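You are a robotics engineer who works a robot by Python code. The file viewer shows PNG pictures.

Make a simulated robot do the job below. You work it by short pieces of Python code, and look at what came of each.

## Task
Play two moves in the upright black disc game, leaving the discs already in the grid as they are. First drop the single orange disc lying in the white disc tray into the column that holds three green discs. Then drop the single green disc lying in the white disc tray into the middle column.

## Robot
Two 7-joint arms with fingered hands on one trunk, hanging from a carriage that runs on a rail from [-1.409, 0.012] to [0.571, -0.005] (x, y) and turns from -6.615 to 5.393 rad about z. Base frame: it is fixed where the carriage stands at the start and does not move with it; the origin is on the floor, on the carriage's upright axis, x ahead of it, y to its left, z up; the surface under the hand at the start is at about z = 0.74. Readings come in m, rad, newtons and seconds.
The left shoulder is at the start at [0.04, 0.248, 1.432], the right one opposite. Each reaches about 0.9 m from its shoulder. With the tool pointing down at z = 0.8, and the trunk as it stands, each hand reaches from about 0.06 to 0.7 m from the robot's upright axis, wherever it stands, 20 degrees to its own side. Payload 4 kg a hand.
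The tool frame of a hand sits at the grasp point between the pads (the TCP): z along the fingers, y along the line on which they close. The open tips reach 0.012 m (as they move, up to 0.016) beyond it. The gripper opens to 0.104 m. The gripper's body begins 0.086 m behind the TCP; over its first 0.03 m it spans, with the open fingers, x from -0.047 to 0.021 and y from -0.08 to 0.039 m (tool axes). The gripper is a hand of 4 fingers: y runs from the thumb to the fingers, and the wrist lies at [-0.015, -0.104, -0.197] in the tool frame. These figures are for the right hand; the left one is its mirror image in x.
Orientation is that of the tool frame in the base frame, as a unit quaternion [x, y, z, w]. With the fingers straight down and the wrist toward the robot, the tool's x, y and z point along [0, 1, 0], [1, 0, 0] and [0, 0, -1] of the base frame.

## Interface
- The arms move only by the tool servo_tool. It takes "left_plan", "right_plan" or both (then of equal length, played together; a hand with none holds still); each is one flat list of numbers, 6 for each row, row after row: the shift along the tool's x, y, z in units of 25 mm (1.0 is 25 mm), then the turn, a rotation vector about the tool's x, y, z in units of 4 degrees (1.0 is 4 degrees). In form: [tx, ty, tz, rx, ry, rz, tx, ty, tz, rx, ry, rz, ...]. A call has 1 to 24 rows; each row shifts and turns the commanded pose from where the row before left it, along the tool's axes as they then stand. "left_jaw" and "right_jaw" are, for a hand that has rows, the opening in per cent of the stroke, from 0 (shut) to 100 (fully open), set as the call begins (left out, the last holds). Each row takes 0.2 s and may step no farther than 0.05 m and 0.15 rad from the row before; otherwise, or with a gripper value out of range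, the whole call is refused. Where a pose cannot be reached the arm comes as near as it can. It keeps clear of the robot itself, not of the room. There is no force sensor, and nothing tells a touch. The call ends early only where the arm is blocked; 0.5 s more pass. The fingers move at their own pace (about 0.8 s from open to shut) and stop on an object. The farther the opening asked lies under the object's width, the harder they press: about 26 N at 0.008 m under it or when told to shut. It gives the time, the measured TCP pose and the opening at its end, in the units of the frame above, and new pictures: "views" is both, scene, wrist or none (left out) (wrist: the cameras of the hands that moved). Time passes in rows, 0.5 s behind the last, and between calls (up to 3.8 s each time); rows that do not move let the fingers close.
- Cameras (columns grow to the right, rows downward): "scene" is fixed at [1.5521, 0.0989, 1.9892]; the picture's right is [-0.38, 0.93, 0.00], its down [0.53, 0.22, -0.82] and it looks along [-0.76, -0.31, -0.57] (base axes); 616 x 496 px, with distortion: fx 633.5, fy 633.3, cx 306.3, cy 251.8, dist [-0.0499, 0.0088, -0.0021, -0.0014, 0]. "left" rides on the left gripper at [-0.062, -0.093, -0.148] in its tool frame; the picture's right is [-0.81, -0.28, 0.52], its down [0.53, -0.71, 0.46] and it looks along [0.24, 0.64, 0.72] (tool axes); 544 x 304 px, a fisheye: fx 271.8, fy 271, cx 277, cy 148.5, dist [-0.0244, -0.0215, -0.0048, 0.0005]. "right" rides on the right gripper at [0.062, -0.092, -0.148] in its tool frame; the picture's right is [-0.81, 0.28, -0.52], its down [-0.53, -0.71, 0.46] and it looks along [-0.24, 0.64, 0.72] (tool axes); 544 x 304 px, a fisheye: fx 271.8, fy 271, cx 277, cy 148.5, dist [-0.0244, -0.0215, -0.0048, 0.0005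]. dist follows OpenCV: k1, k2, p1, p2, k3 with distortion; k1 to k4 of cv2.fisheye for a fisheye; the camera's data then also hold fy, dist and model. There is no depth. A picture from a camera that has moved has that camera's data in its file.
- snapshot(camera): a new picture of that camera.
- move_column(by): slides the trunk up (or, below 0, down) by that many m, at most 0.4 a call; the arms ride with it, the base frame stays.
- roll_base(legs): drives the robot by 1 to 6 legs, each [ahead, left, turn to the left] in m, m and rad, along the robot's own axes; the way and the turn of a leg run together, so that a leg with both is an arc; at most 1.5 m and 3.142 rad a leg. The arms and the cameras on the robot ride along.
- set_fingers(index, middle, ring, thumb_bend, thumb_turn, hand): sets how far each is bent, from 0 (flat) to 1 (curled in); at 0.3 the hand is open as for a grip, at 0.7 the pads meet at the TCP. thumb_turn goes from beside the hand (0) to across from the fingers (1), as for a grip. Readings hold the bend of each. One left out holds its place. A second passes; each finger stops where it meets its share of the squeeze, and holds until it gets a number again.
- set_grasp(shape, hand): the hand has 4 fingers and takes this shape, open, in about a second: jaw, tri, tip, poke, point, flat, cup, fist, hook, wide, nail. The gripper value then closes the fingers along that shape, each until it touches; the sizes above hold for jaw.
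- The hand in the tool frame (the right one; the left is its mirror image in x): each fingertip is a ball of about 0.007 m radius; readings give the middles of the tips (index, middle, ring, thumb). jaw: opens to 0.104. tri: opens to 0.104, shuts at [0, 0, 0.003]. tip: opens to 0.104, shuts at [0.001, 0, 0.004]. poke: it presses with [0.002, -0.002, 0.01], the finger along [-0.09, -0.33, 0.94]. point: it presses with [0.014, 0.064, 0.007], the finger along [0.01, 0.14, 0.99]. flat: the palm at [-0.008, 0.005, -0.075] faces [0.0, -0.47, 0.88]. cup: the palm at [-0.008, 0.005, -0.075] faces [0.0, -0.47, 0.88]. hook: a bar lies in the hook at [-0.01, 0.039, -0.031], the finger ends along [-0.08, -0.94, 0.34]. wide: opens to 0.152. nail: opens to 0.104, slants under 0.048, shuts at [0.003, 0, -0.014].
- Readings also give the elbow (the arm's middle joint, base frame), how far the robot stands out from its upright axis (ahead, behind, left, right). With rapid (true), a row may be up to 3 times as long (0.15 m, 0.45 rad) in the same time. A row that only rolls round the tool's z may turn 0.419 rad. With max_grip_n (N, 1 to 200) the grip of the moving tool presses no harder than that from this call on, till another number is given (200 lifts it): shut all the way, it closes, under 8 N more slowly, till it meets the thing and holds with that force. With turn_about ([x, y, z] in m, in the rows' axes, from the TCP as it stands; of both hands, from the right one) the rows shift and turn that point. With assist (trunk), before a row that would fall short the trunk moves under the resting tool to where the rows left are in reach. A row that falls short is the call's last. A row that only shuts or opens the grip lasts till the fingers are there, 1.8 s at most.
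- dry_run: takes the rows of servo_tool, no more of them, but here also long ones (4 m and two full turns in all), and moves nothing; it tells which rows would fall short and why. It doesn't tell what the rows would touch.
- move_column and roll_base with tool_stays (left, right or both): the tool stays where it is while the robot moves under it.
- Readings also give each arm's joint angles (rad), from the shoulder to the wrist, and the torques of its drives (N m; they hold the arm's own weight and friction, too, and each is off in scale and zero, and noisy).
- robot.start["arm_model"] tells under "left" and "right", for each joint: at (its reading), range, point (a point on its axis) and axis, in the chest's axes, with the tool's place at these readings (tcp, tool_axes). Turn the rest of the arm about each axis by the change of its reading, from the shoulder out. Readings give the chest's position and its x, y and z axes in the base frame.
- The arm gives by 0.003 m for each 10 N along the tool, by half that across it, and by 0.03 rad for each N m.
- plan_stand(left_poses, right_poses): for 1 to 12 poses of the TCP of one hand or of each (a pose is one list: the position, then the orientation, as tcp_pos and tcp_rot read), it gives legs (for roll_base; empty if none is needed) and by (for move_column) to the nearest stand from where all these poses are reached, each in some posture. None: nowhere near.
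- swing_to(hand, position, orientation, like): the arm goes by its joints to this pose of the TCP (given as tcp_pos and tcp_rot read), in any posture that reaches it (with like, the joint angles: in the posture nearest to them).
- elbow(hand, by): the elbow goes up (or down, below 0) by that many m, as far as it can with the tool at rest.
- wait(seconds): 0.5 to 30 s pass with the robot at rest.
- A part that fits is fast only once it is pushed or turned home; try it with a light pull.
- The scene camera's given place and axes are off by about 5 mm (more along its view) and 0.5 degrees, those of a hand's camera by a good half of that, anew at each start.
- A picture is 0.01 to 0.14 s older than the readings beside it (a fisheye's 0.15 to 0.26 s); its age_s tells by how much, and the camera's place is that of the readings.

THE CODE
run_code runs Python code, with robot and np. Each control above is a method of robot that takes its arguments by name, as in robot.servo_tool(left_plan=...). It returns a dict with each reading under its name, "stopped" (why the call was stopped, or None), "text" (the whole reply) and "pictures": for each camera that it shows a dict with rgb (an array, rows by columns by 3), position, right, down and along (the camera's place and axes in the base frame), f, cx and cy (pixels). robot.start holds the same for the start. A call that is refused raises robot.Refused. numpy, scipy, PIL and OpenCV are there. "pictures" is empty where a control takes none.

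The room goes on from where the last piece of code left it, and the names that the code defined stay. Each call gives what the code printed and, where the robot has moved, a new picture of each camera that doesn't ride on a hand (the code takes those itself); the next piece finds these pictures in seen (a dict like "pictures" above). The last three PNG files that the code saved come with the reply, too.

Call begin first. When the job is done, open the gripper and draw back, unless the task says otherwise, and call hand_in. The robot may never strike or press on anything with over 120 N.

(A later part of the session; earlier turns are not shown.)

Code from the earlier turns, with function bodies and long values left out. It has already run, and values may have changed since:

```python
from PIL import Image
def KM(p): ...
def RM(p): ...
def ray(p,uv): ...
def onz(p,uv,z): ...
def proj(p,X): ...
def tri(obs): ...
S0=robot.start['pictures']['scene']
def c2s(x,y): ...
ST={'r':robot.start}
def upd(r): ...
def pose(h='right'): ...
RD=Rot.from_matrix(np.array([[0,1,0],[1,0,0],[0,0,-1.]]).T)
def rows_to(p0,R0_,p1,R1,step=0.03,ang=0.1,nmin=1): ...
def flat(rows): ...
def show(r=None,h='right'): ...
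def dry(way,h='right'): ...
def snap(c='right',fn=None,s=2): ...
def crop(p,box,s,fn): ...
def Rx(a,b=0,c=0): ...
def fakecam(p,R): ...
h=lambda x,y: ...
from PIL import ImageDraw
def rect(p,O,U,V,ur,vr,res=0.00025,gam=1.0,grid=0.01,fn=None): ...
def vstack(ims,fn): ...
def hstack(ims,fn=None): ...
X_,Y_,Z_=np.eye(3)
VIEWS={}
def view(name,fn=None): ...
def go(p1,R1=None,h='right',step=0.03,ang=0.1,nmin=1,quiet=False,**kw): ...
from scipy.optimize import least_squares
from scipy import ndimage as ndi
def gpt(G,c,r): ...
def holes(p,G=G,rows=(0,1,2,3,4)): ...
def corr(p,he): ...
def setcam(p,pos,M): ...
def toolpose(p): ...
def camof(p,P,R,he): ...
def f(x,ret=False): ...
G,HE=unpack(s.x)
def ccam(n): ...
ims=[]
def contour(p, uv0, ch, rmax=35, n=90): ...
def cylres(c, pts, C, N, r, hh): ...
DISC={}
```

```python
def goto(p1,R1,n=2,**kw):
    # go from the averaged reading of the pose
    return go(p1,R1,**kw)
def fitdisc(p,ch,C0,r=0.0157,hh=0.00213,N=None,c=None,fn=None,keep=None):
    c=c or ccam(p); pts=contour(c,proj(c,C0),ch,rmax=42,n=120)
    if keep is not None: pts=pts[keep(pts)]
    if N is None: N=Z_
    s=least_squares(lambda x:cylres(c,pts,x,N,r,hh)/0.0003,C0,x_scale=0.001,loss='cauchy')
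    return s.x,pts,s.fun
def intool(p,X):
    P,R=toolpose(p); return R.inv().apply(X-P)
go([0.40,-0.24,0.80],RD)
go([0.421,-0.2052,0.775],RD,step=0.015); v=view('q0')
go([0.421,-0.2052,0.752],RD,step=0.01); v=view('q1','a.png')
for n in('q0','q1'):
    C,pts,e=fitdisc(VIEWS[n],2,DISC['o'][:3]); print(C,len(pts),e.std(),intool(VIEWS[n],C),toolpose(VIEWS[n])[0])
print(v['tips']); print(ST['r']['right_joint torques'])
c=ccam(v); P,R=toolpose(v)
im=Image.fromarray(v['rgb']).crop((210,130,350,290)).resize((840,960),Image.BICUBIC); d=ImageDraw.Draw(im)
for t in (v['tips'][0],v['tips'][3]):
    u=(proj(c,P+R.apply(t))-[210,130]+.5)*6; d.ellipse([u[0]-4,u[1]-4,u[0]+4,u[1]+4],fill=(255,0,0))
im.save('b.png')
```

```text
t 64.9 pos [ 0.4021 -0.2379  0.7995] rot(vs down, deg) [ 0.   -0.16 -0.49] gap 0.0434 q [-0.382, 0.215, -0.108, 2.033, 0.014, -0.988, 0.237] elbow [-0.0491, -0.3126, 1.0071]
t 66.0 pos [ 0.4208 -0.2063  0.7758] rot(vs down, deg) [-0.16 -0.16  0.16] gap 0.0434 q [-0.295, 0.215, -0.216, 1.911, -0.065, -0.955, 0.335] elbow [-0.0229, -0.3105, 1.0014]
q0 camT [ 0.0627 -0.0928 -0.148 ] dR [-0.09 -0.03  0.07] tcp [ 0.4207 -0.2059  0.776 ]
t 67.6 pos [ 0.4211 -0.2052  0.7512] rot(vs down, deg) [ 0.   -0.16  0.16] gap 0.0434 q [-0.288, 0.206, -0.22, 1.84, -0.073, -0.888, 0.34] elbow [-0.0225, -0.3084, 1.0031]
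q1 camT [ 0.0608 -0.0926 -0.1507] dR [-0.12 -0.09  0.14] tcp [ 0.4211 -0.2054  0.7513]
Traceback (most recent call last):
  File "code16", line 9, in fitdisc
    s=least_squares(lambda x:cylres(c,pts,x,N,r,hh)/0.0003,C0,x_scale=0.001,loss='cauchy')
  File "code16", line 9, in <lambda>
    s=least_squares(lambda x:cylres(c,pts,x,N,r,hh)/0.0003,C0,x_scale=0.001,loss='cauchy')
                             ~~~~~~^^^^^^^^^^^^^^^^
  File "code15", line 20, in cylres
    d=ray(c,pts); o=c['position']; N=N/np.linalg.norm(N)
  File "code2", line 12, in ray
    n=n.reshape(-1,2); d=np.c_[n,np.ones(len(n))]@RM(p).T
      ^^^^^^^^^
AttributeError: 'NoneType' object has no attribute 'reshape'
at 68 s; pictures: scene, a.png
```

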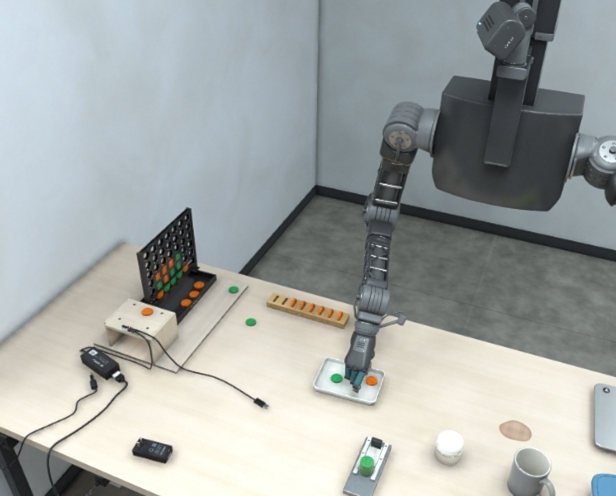

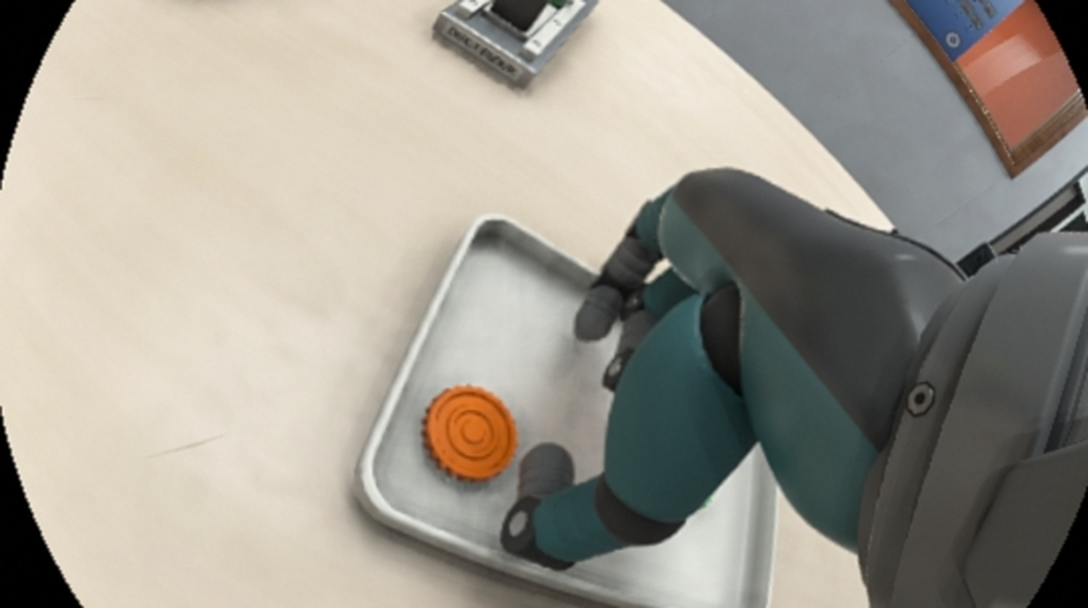

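```python
ims=[]
for n in ('q0','q1'):
    v=VIEWS[n]; c=ccam(v); P,R=toolpose(v)
    im=Image.fromarray(v['rgb']).crop((170,100,390,304)).resize((660,612),Image.BICUBIC); d=ImageDraw.Draw(im)
    for X,col in ((P+R.apply(v['tips'][0]),(255,0,0)),(P+R.apply(v['tips'][3]),(255,0,0)),(DISC['o'][:3],(0,0,255)),(DISC['g'][:3],(0,0,255))):
        u=(proj(c,X)-[170,100]+.5)*3; d.ellipse([u[0]-4,u[1]-4,u[0]+4,u[1]+4],fill=col)
    ims.append(im); print(v['tips'],v['position'],v['age_s'])
hstack(ims,'a.png')
s1=snap('scene')
hstack([Image.fromarray(s['rgb']).crop((300,340,400,415)).resize((700,525),Image.BICUBIC) for s in (S0,s1)],'b.png')
print(ST['r']['text'])
```

```text
[[ 0.0007  0.0287 -0.0134]
 [-0.0094 -0.0039 -0.0475]
 [-0.025  -0.0075 -0.0547]
 [ 0.0008 -0.0302 -0.0148]] [ 0.3273 -0.1435  0.9237] 0.196
[[ 0.0007  0.0287 -0.0134]
 [-0.0094 -0.0039 -0.0475]
 [-0.025  -0.0075 -0.0547]
 [ 0.0008 -0.0302 -0.0148]] [ 0.3279 -0.1449  0.9017] 0.177
t: 68.2
left_tcp_pos: [0.6405, 0.4022, 1.2008]
left_tcp_rot: [0.707, 0.707, -0.001, -0.001]
left_finger_gap: 0.1037
left_shape: jaw
left_bend: [0.3, 0.3, 0.3, 0.3, 0.97]
left_fingertips: [[-0.0058, 0.0576, 0.0028], [0.011, 0.0593, 0.0045], [0.0291, 0.0605, 0.0004], [-0.0003, -0.0591, 0.0024]]
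left_joint angles: [0.955, 0.806, -0.379, 1.536, 0.85, -1.576, 0.232]
left_joint torques: [18.77, 6.76, 5.16, 4.94, -0.34, 0.86, -0.02]
left_elbow: [0.2475, 0.4758, 1.2048]
right_tcp_pos: [0.4211, -0.2054, 0.7513]
right_tcp_rot: [0.706, 0.708, 0.001, 0.001]
right_finger_gap: 0.0434
right_shape: nail
right_bend: [0.62, 0.93, 0.95, 0.4, 1.0]
right_fingertips: [[0.0007, 0.0287, -0.0134], [-0.0094, -0.0039, -0.0475], [-0.025, -0.0075, -0.0547], [0.0008, -0.0302, -0.0148]]
right_joint angles: [-0.288, 0.206, -0.22, 1.84, -0.073, -0.888, 0.34]
right_joint torques: [4.9, 2.39, 1.1, 10.22, -0.12, 0.67, -0.15]
right_elbow: [-0.0225, -0.3084, 1.0031]
trunk travel left (down, up): [-0.437, 0.326]
robot x, y, heading: [0.0037, -0.001, -0.007]
stands out: [0.716, 0.094, 0.552, 0.372]
chest position: [0.0007, -0.0012, 1.315]
chest axes: [[1.0, 0.0, 0.0], [0.0, 1.0, 0.0], [0.0, 0.0, 1.0]]
at 68 s; pictures: a.png, b.png
```

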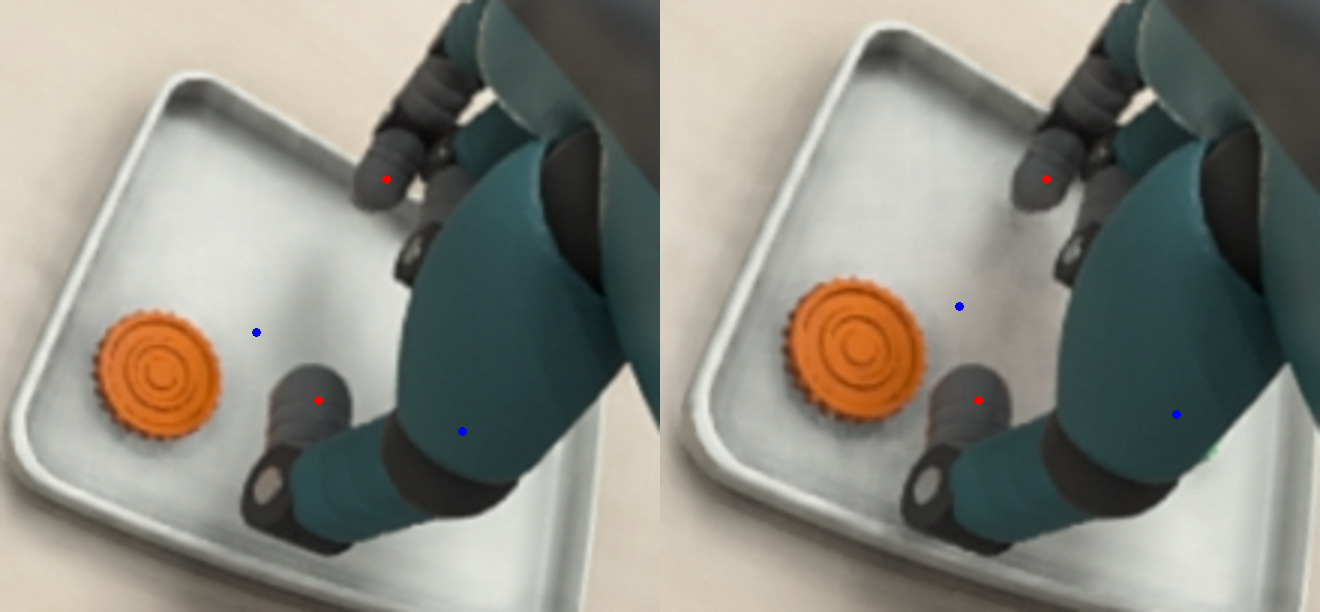

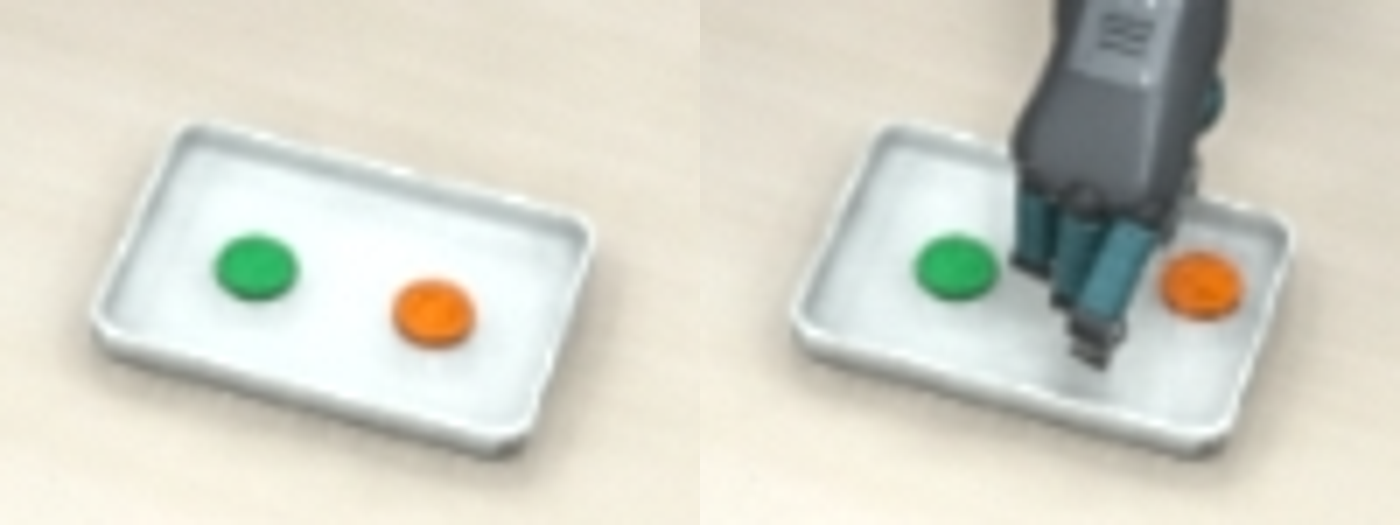

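```python
go([0.421,-0.2052,0.785],RD,step=0.015)
go([0.41,-0.25,0.80],RD); v=view('q2')
D0=onz(ccam('q1'),(235,216),0.7445); print(D0)
for n in('q0','q1','q2'):
    C,pts,e=fitdisc(VIEWS[n],2,D0); print(C,len(pts),e.std())
hstack([rect(ccam(n),[0,0,0.757],X_,Y_,(0.34,0.50),(-0.35,-0.13),res=0.00033) for n in('q2','p4','p3')],'a.png')
s1=snap('scene'); 
hstack([Image.fromarray(s['rgb']).crop((90,195,270,350)).resize((720,620),Image.BICUBIC) for s in (S0,s1)],'b.png')
```

```text
t 69.2 pos [ 0.422  -0.2057  0.7865] rot(vs down, deg) [-0.24  0.24  0.16] gap 0.0434 q [-0.293, 0.216, -0.215, 1.939, -0.058, -0.99, 0.328] elbow [-0.0225, -0.312, 0.9992]
t 70.0 pos [ 0.4092 -0.2506  0.7978] rot(vs down, deg) [ 0.57 -0.08  0.16] gap 0.0434 q [-0.354, 0.314, -0.126, 2.005, 0.08, -0.972, 0.291] elbow [-0.0396, -0.3462, 1.0125]
q2 camT [ 0.0618 -0.0925 -0.1484] dR [-0.07 -0.08 -0.09] tcp [ 0.4092 -0.2504  0.7976]
[ 0.3982 -0.1851  0.7445]
[ 0.397  -0.1848  0.7445] 120 0.7087396089345138
[ 0.3974 -0.1848  0.7453] 78 0.6609039806958742
[ 0.3989 -0.1847  0.7384] 111 1.9034097529218479
at 71 s; pictures: scene, a.png, b.png
```

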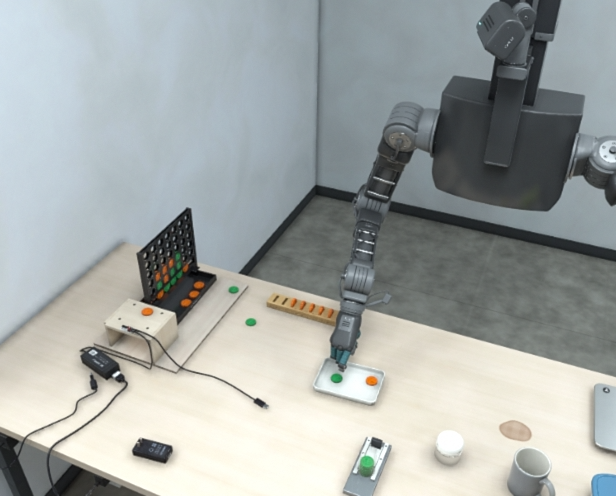

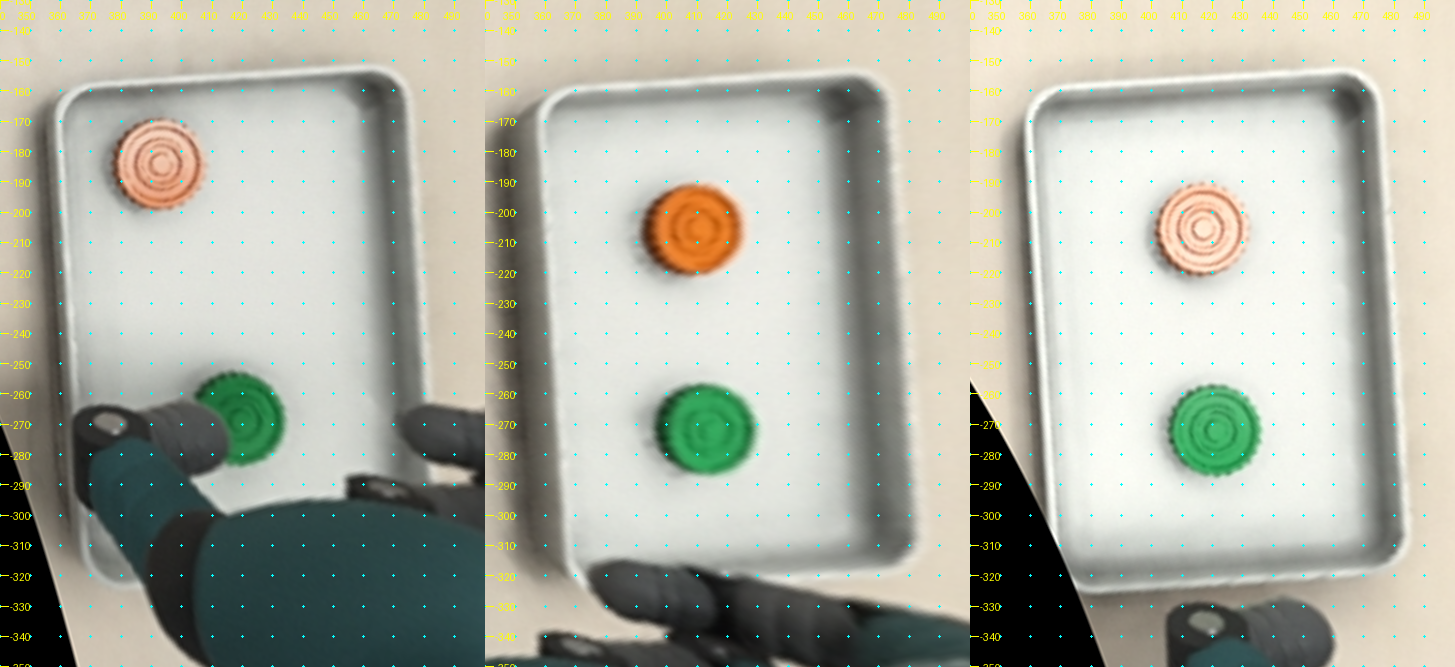

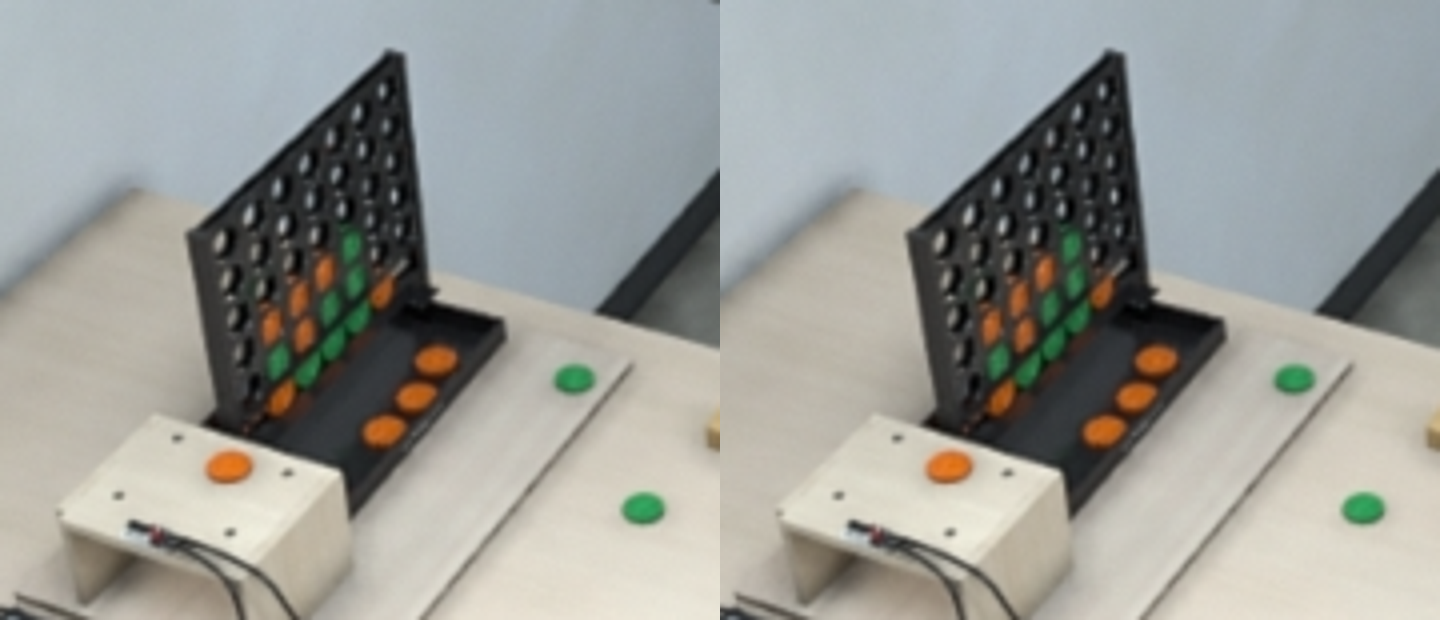

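```python
r=upd(robot.set_grasp(shape='poke',hand='right')); print(r['right_fingertips'],r['right_finger_gap'])
RP=Rx(0,0,-30)
tip=np.array(r['right_fingertips'][0])
start=np.array([0.3758,-0.1726,0.7505])
go(start+[0,0,0.035]-RP.apply(tip),RP,step=0.02); v=view('k0','a.png'); print(v['tips'])
C,pts,e=fitdisc(v,2,np.array([0.397,-0.1848,0.7445])); print(C,len(pts),e.std())
P,R=toolpose(v); print('tip',P+R.apply(v['tips'][0]), proj(ccam(v),P+R.apply(v['tips'][0]))*2)
```

```text
[[0.0021, 0.0058, 0.0049], [-0.0085, -0.004, -0.0419], [-0.0255, -0.0061, -0.0499], [0.0122, -0.0005, -0.0382]] 0.0
t 73.9 pos [ 0.3689 -0.1702  0.7909] rot(vs down, deg) [ -0.33  -0.33 -30.41] gap 0.0 q [-0.353, 0.155, -0.433, 1.998, -0.574, -1.271, 1.061] elbow [-0.045, -0.285, 1.0035]
k0 camT [ 0.0611 -0.0929 -0.1487] dR [ 0.04  0.04 -0.01] tcp [ 0.3704 -0.1713  0.7914]
[[ 0.0029  0.0004  0.0029]
 [-0.0092 -0.0039 -0.0466]
 [-0.0251 -0.0076 -0.0552]
 [ 0.0056 -0.003  -0.0406]]
[ 0.3984 -0.1853  0.7434] 75 0.6943718254216542
tip [ 0.3719 -0.1693  0.7885] [544.9527 396.0289]
at 74 s; pictures: scene, a.png
```

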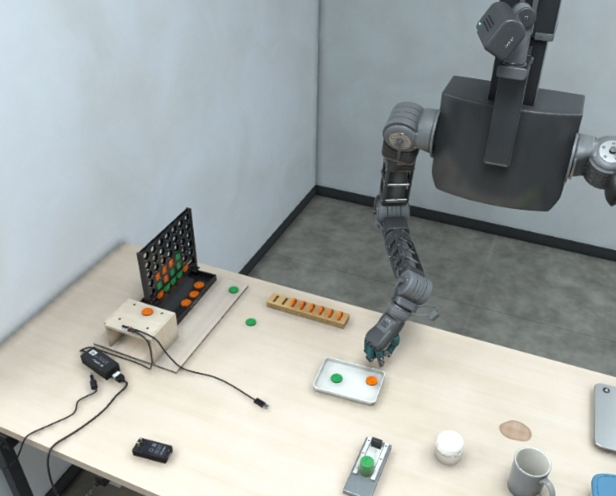

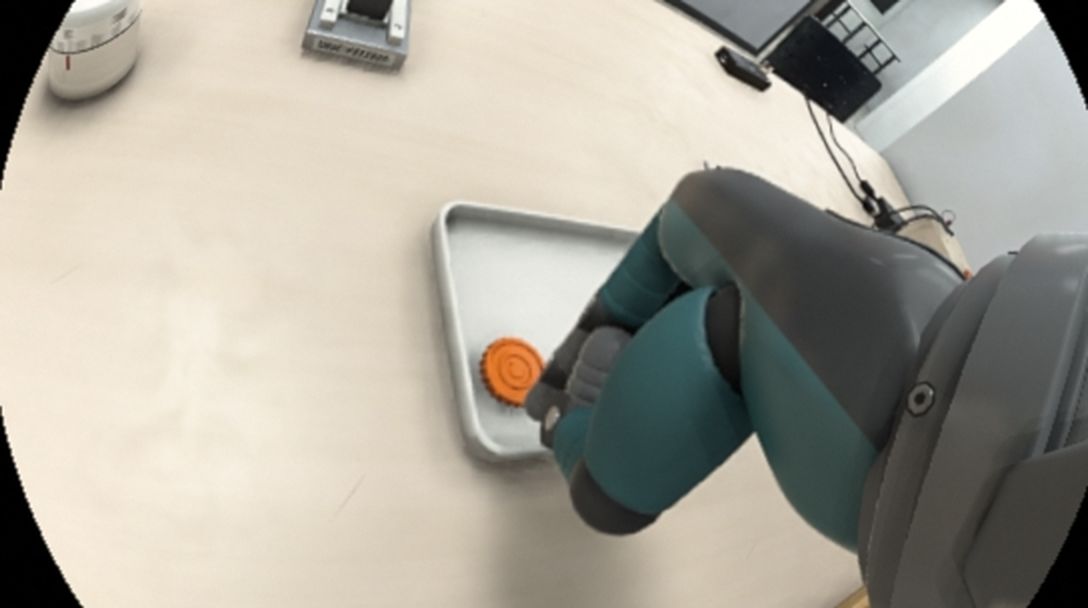

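```python
def gof(p1,R1,**kw):
    # like go, but starts from the mean of both pose readings (last view)
    v=list(VIEWS.values())[-1]
    if np.allclose(v['tcp'],ST['r']['right_tcp_pos']):
        P,R=toolpose(v); ST['r']=dict(ST['r'],right_tcp_pos=list(P),right_tcp_rot=list(R.as_quat()))
    return go(p1,R1,**kw)
tip=np.array([0.0026,0.0,0.003])
gof(start+[0,0,0.014]-RP.apply(tip),RP,step=0.01); v=view('k1')
P,R=toolpose(v); print('tip',P+R.apply(tip))
gof(start-RP.apply(tip),RP,step=0.005); v=view('k2')
P,R=toolpose(v); print('tip',P+R.apply(tip),v['tips'][0])
def zoom(n,box=(200,130,340,270),s=5): 
    v=VIEWS[n] if isinstance(n,str) else n
    return Image.fromarray(v['rgb']).crop(box).resize(((box[2]-box[0])*s,(box[3]-box[1])*s),Image.BICUBIC)
hstack([zoom('k1'),zoom('k2')],'a.png')
```

```text
t 75.5 pos [ 0.3756 -0.1747  0.7674] rot(vs down, deg) [  0.08   0.08 -29.74] gap 0.0 q [-0.309, 0.216, -0.464, 1.925, -0.527, -1.239, 1.131] elbow [-0.0321, -0.3036, 1.0005]
k1 camT [ 0.062  -0.0939 -0.1482] dR [ 0.15 -0.07  0.06] tcp [ 0.3755 -0.1747  0.7676]
tip [ 0.3762 -0.1722  0.7643]
t 76.9 pos [ 0.3742 -0.1751  0.7557] rot(vs down, deg) [  0.     0.   -29.74] gap 0.0 q [-0.305, 0.211, -0.464, 1.883, -0.538, -1.206, 1.15] elbow [-0.0297, -0.301, 1.0039]
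k2 camT [ 0.0621 -0.0913 -0.1477] dR [-0.08 -0.02  0.03] tcp [ 0.3741 -0.175   0.7559]
tip [ 0.3761 -0.1731  0.7525] [0.0031 0.0004 0.0027]
at 78 s; pictures: scene, a.png
```

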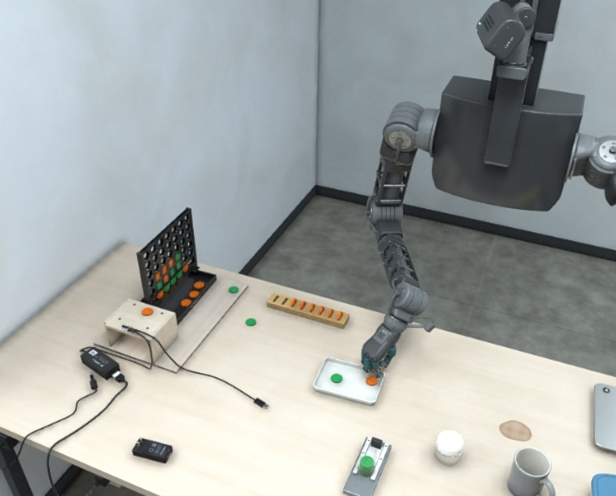

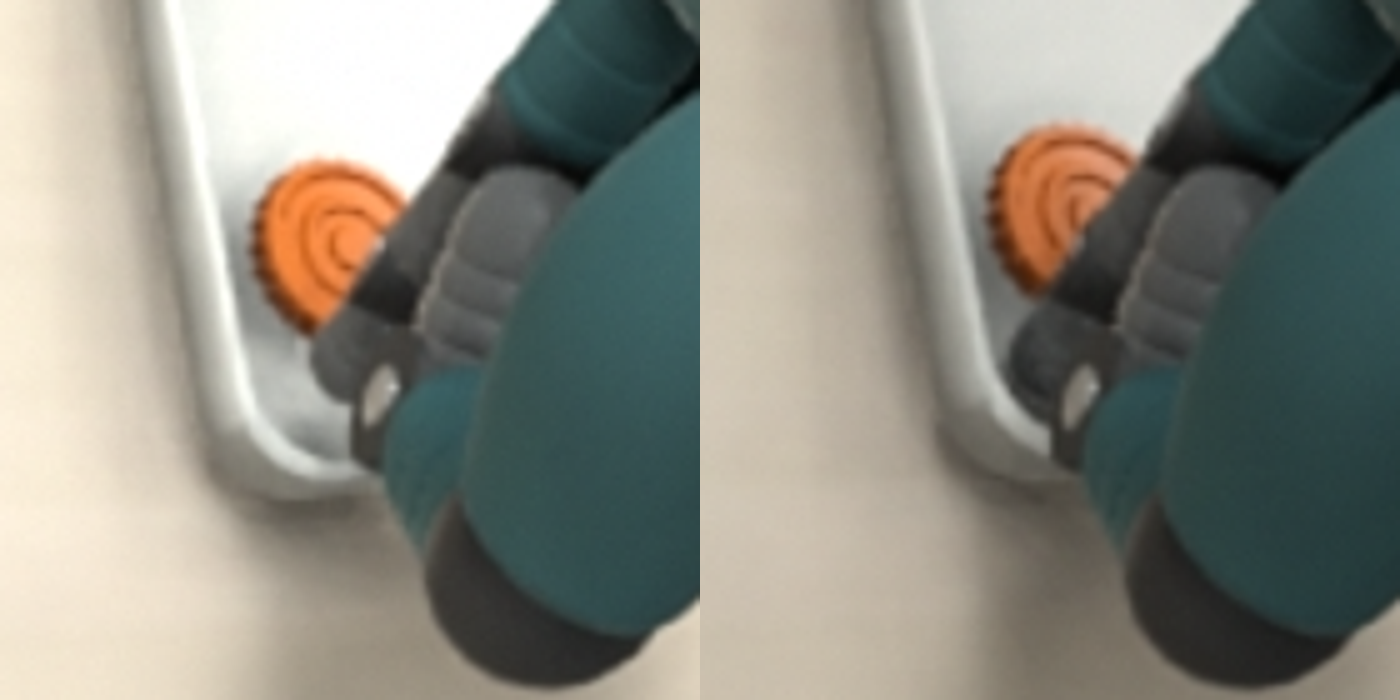

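```python
dirp=np.array([np.cos(np.radians(-30)),np.sin(np.radians(-30)),0])
gof(start-RP.apply(tip),RP,step=0.005)
go(start+dirp*0.014-RP.apply(tip),RP,step=0.003); v=view('k3')
P,R=toolpose(v); print('tip',P+R.apply(tip),v['tips'][0])
C,pts,e=fitdisc(v,2,np.array([0.397,-0.1848,0.7445])+dirp*0.012); print(C,len(pts),e.std())
hstack([zoom('k2'),zoom('k3')],'a.png')
```

```text
t 78.2 pos [ 0.3744 -0.175   0.7555] rot(vs down, deg) [  0.25  -0.25 -30.25] gap 0.0 q [-0.309, 0.208, -0.463, 1.883, -0.543, -1.204, 1.159] elbow [-0.0314, -0.305, 1.0005]
t 79.7 pos [ 0.3883 -0.1788  0.7543] rot(vs down, deg) [  0.25   0.08 -30.25] gap 0.0 q [-0.276, 0.206, -0.447, 1.861, -0.513, -1.204, 1.136] elbow [-0.0205, -0.3028, 1.0001]
k3 camT [ 0.0623 -0.0912 -0.1475] dR [ 0.07  0.02 -0.06] tcp [ 0.3876 -0.1796  0.7557]
tip [ 0.3897 -0.1775  0.7521] [0.0017 0.0004 0.0023]
[ 0.4125 -0.1927  0.7399] 37 0.7268764046660905
at 81 s; pictures: scene, a.png
```

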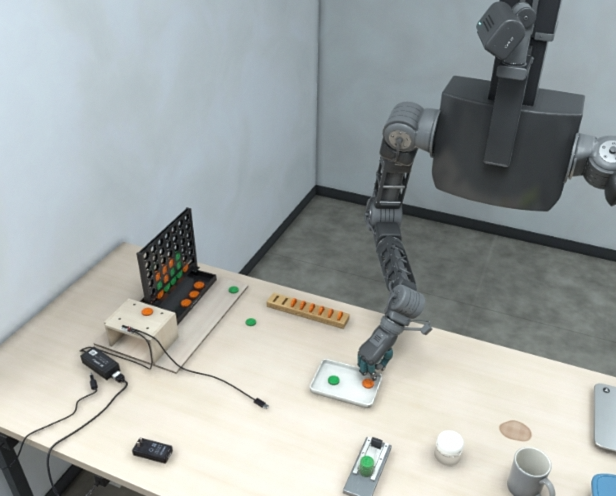

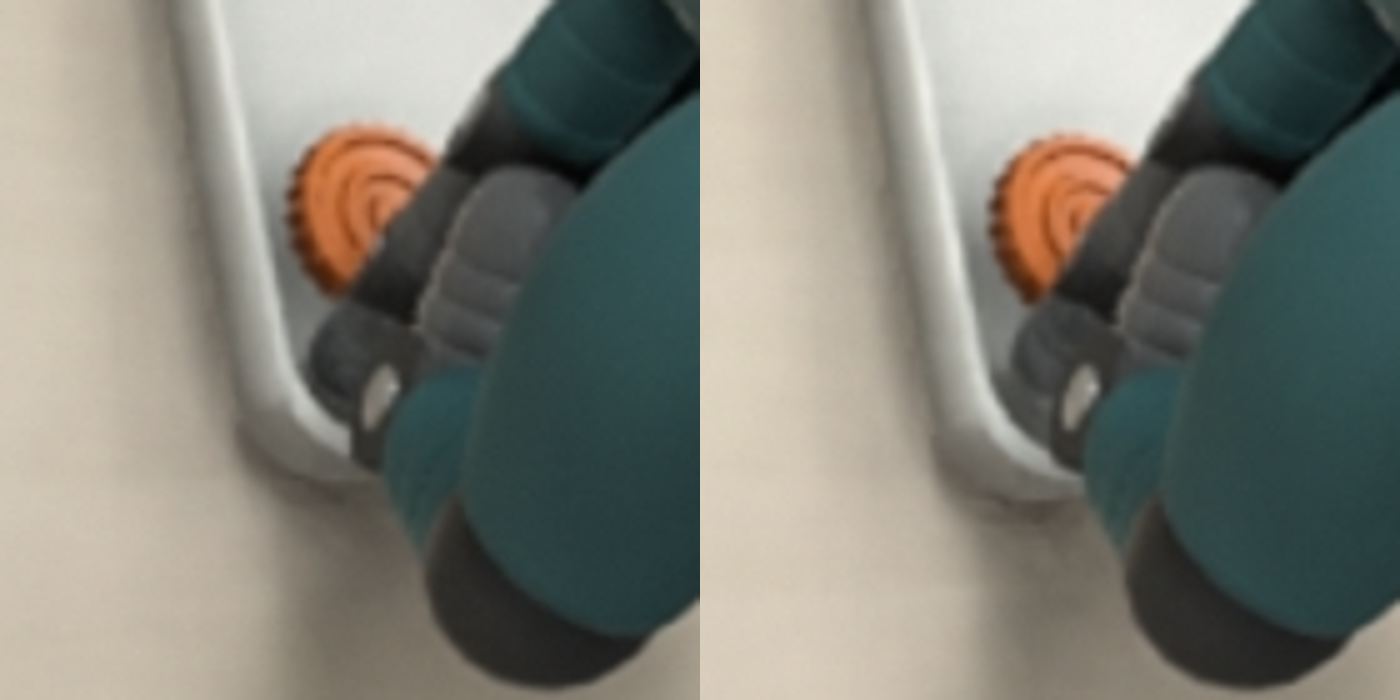

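```python
def rel(d,R1=None,step=0.003,**kw):
    p0,R0_=pose(); return go(p0+np.array(d),R1 or R0_,step=step,**kw)
rel(-dirp*0.0135); v=view('k4'); P,R=toolpose(v); print('tip',P+R.apply(tip))
rel([0,0,0.0035]); v=view('k5'); P,R=toolpose(v); print('tip',P+R.apply(tip))
rel(dirp*0.008); v=view('k6'); P,R=toolpose(v); print('tip',P+R.apply(tip))
hstack([zoom(n,s=4) for n in('k4','k5','k6')],'a.png')
```

```text
t 82.2 pos [ 0.3777 -0.1742  0.7553] rot(vs down, deg) [ -0.16  -0.33 -30.25] gap 0.0 q [-0.304, 0.201, -0.463, 1.88, -0.552, -1.208, 1.152] elbow [-0.0297, -0.2974, 1.0012]
k4 camT [ 0.0618 -0.0918 -0.1482] dR [0.01 0.05 0.1 ] tcp [ 0.3746 -0.1739  0.7521]
tip [ 0.3762 -0.1719  0.7489]
t 84.0 pos [ 0.373  -0.1735  0.7529] rot(vs down, deg) [ -0.33   0.33 -30.25] gap 0.0 q [-0.305, 0.201, -0.461, 1.878, -0.543, -1.213, 1.147] elbow [-0.0297, -0.3006, 1.0005]
k5 camT [ 0.0614 -0.0912 -0.1478] dR [ 0.09 -0.03  0.03] tcp [ 0.3728 -0.1731  0.753 ]
tip [ 0.3745 -0.1715  0.7495]
t 85.7 pos [ 0.3816 -0.1793  0.7518] rot(vs down, deg) [ -0.33   0.33 -30.25] gap 0.0 q [-0.281, 0.215, -0.463, 1.862, -0.522, -1.216, 1.148] elbow [-0.0229, -0.3052, 0.9989]
k6 camT [ 0.0614 -0.0944 -0.1489] dR [-0.03 -0.09 -0.17] tcp [ 0.3827 -0.1784  0.7528]
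tip [ 0.3832 -0.176   0.75  ]
at 86 s; pictures: scene, a.png
```

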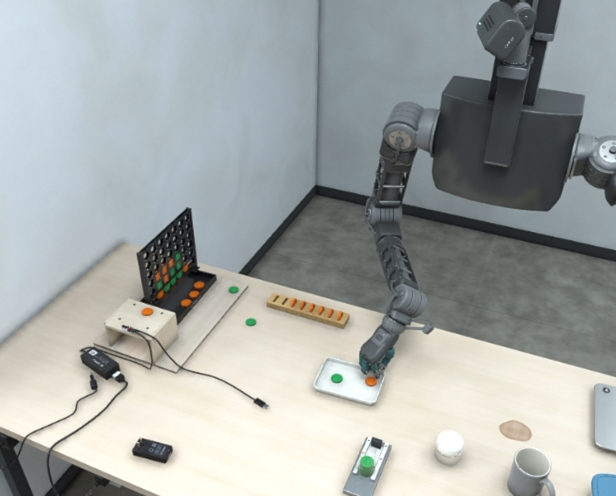

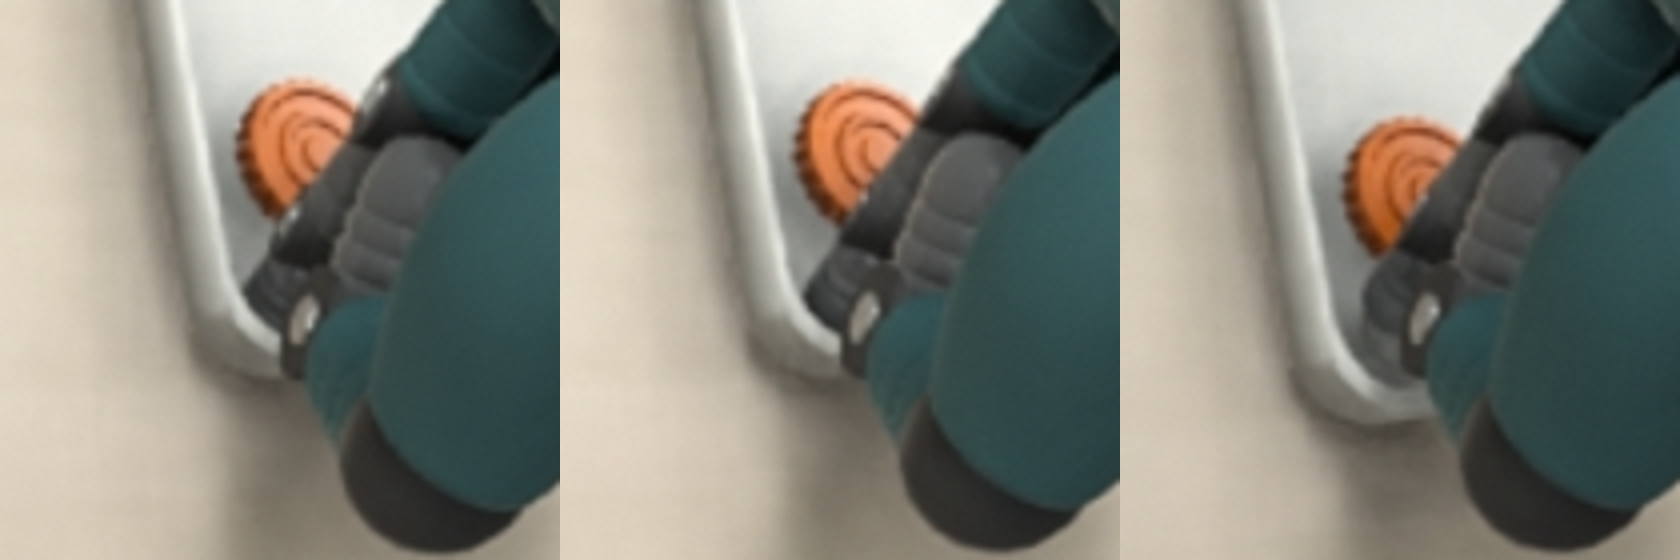

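```python
rel([0,0,0.0005]+dirp*0.012); v=view('k7'); P,R=toolpose(v); print('tip',P+R.apply(tip))
d2=np.array([np.cos(np.radians(-38)),np.sin(np.radians(-38)),0])
rel(d2*0.014); v=view('k8'); P,R=toolpose(v); print('tip',P+R.apply(tip))
hstack([zoom(n,s=4) for n in('k6','k7','k8')],'a.png')
```

```text
t 88.0 pos [ 0.3922 -0.1843  0.7548] rot(vs down, deg) [ -0.08   0.25 -30.41] gap 0.0 q [-0.26, 0.216, -0.449, 1.854, -0.501, -1.213, 1.134] elbow [-0.0156, -0.3075, 0.9977]
k7 camT [ 0.0626 -0.0942 -0.1481] dR [-0.17 -0.09 -0.22] tcp [ 0.3923 -0.1844  0.7548]
tip [ 0.3933 -0.1816  0.7516]
t 90.0 pos [ 0.4015 -0.1926  0.7561] rot(vs down, deg) [ -0.16   0.33 -30.41] gap 0.0 q [-0.236, 0.222, -0.431, 1.836, -0.475, -1.208, 1.115] elbow [-0.0077, -0.3078, 0.9979]
k8 camT [ 0.0627 -0.0918 -0.1486] dR [ 0.03 -0.01 -0.19] tcp [ 0.4038 -0.1924  0.7553]
tip [ 0.4058 -0.19    0.7523]
at 91 s; pictures: scene, a.png
```

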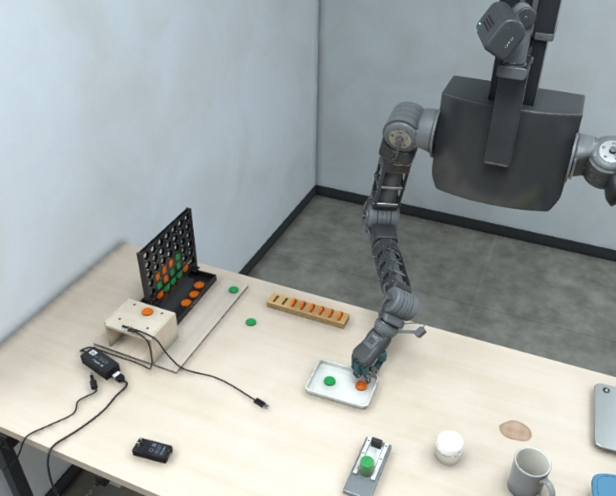

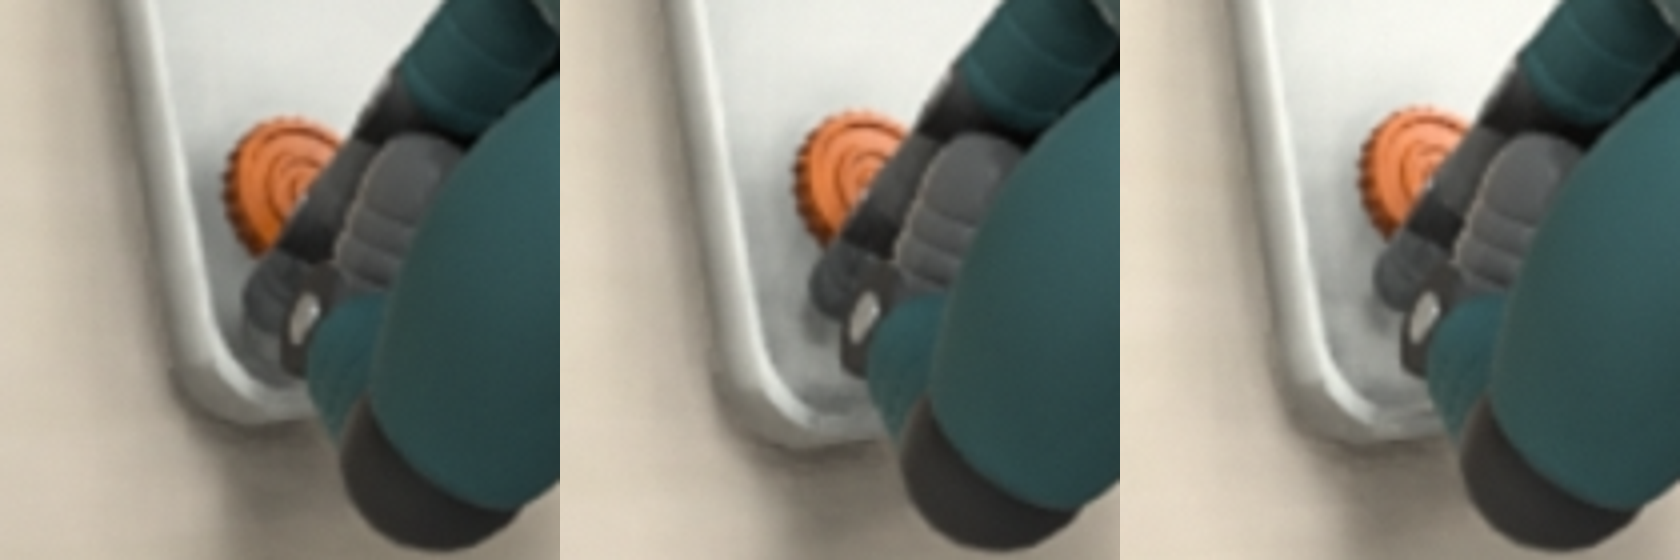

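```python
rel([0,0,0.012]-d2*0.002,step=0.004); rel([0,0,0.03],step=0.015)
go([0.44,-0.31,0.81],RD); v=view('k9','b.png')
rect(ccam('k9'),[0,0,0.757],X_,Y_,(0.34,0.52),(-0.36,-0.13),res=0.0003,fn='a.png')
```

```text
t 91.8 pos [ 0.4007 -0.1924  0.7653] rot(vs down, deg) [ -0.33   0.49 -30.35] gap 0.0 q [-0.241, 0.223, -0.428, 1.871, -0.469, -1.236, 1.098] elbow [-0.0076, -0.3083, 0.9976]
t 92.8 pos [ 0.4018 -0.1921  0.7943] rot(vs down, deg) [ -0.33   0.49 -30.35] gap 0.0 q [-0.25, 0.225, -0.419, 1.962, -0.454, -1.306, 1.052] elbow [-0.0091, -0.3095, 0.995]
t 94.4 pos [ 0.4421 -0.3095  0.8111] rot(vs down, deg) [ 0.08 -0.24  0.16] gap 0.0 q [-0.223, 0.716, -0.262, 1.943, 0.269, -0.906, 0.562] elbow [0.0137, -0.4569, 1.0645]
k9 camT [ 0.0637 -0.0938 -0.1474] dR [-0.03 -0.04  0.01] tcp [ 0.4417 -0.3093  0.8109]
at 95 s; pictures: scene, b.png, a.png
```

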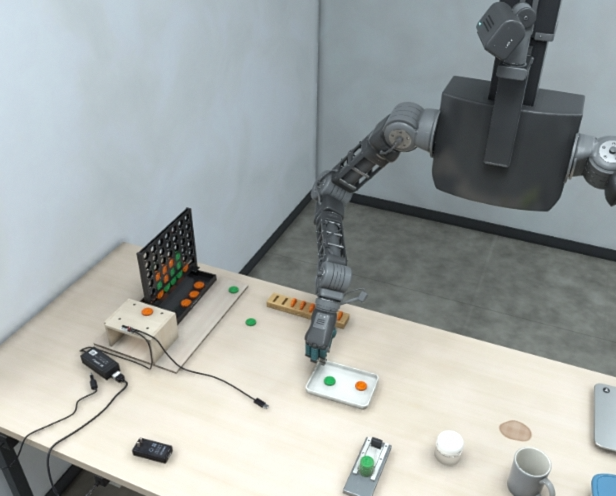

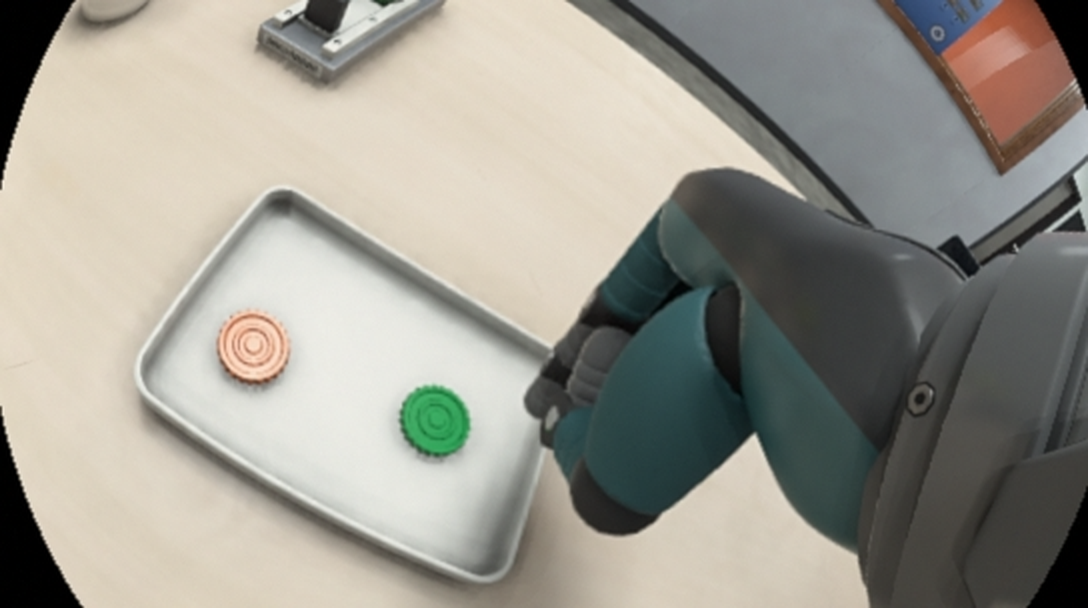

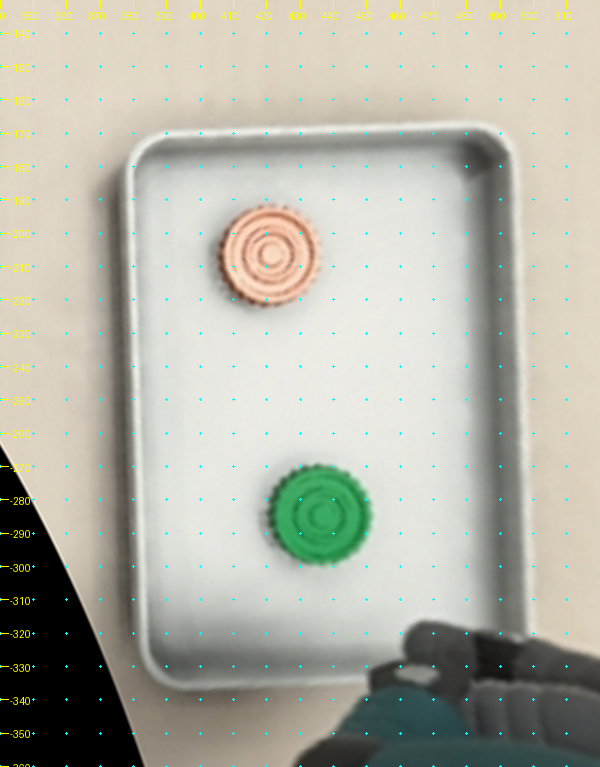

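```python
r=upd(robot.set_grasp(shape='nail',hand='right'))
RG=Rx(0,0,38)
Do=np.array([0.425,-0.2055,0.7447])
go([0.40,-0.25,0.80],RG,right_jaw=40); v=view('g0')
C,pts,e=fitdisc(v,2,Do); print(C,len(pts),e.std(),onz(ccam(v),proj(ccam(v),C),0.7447))
Do=onz(ccam(v),proj(ccam(v),C),0.7447)
MID=np.array([0.0012,0,-0.0143])
gof(Do+[0,0,0.035]-RG.apply(MID),RG,step=0.015); v=view('g1')
C,pts,e=fitdisc(v,2,Do); print(C,len(pts),e.std(),onz(ccam(v),proj(ccam(v),C),0.7447),intool(v,C),v['tips'],ST['r']['right_finger_gap'])
zoom('g1',(170,110,370,304),5).save('a.png')
```

```text
t 98.0 pos [ 0.3967 -0.2512  0.7991] rot(vs down, deg) [-0.41  0.08 38.05] gap 0.041 q [-0.091, 0.977, -0.565, 1.941, 0.752, -0.642, -0.024] elbow [0.0461, -0.5074, 1.1183]
g0 camT [ 0.0625 -0.0916 -0.1482] dR [ 0.09 -0.08  0.07] tcp [ 0.3968 -0.2515  0.7991]
[ 0.4254 -0.2055  0.7434] 120 0.7087045095781362 [ 0.4245 -0.2058  0.7447]
t 100.0 pos [ 0.4265 -0.2053  0.7663] rot(vs down, deg) [ 0.33 -0.33 37.9 ] gap 0.0415 q [0.026, 0.784, -0.648, 1.784, 0.682, -0.674, -0.061] elbow [0.0727, -0.4637, 1.0702]
g1 camT [ 0.0612 -0.0921 -0.1489] dR [ 0.06 -0.11 -0.17] tcp [ 0.4263 -0.2055  0.7664]
[ 0.4256 -0.2046  0.746 ] 61 0.4706401962224159 [ 0.4265 -0.2046  0.7447] [ 0.0014 -0.0005  0.0205] [[ 0.0008  0.028  -0.0136]
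 [-0.0092 -0.0039 -0.0466]
 [-0.0251 -0.0076 -0.0552]
 [ 0.001  -0.0284 -0.0146]] 0.0415
at 101 s; pictures: scene, a.png
```

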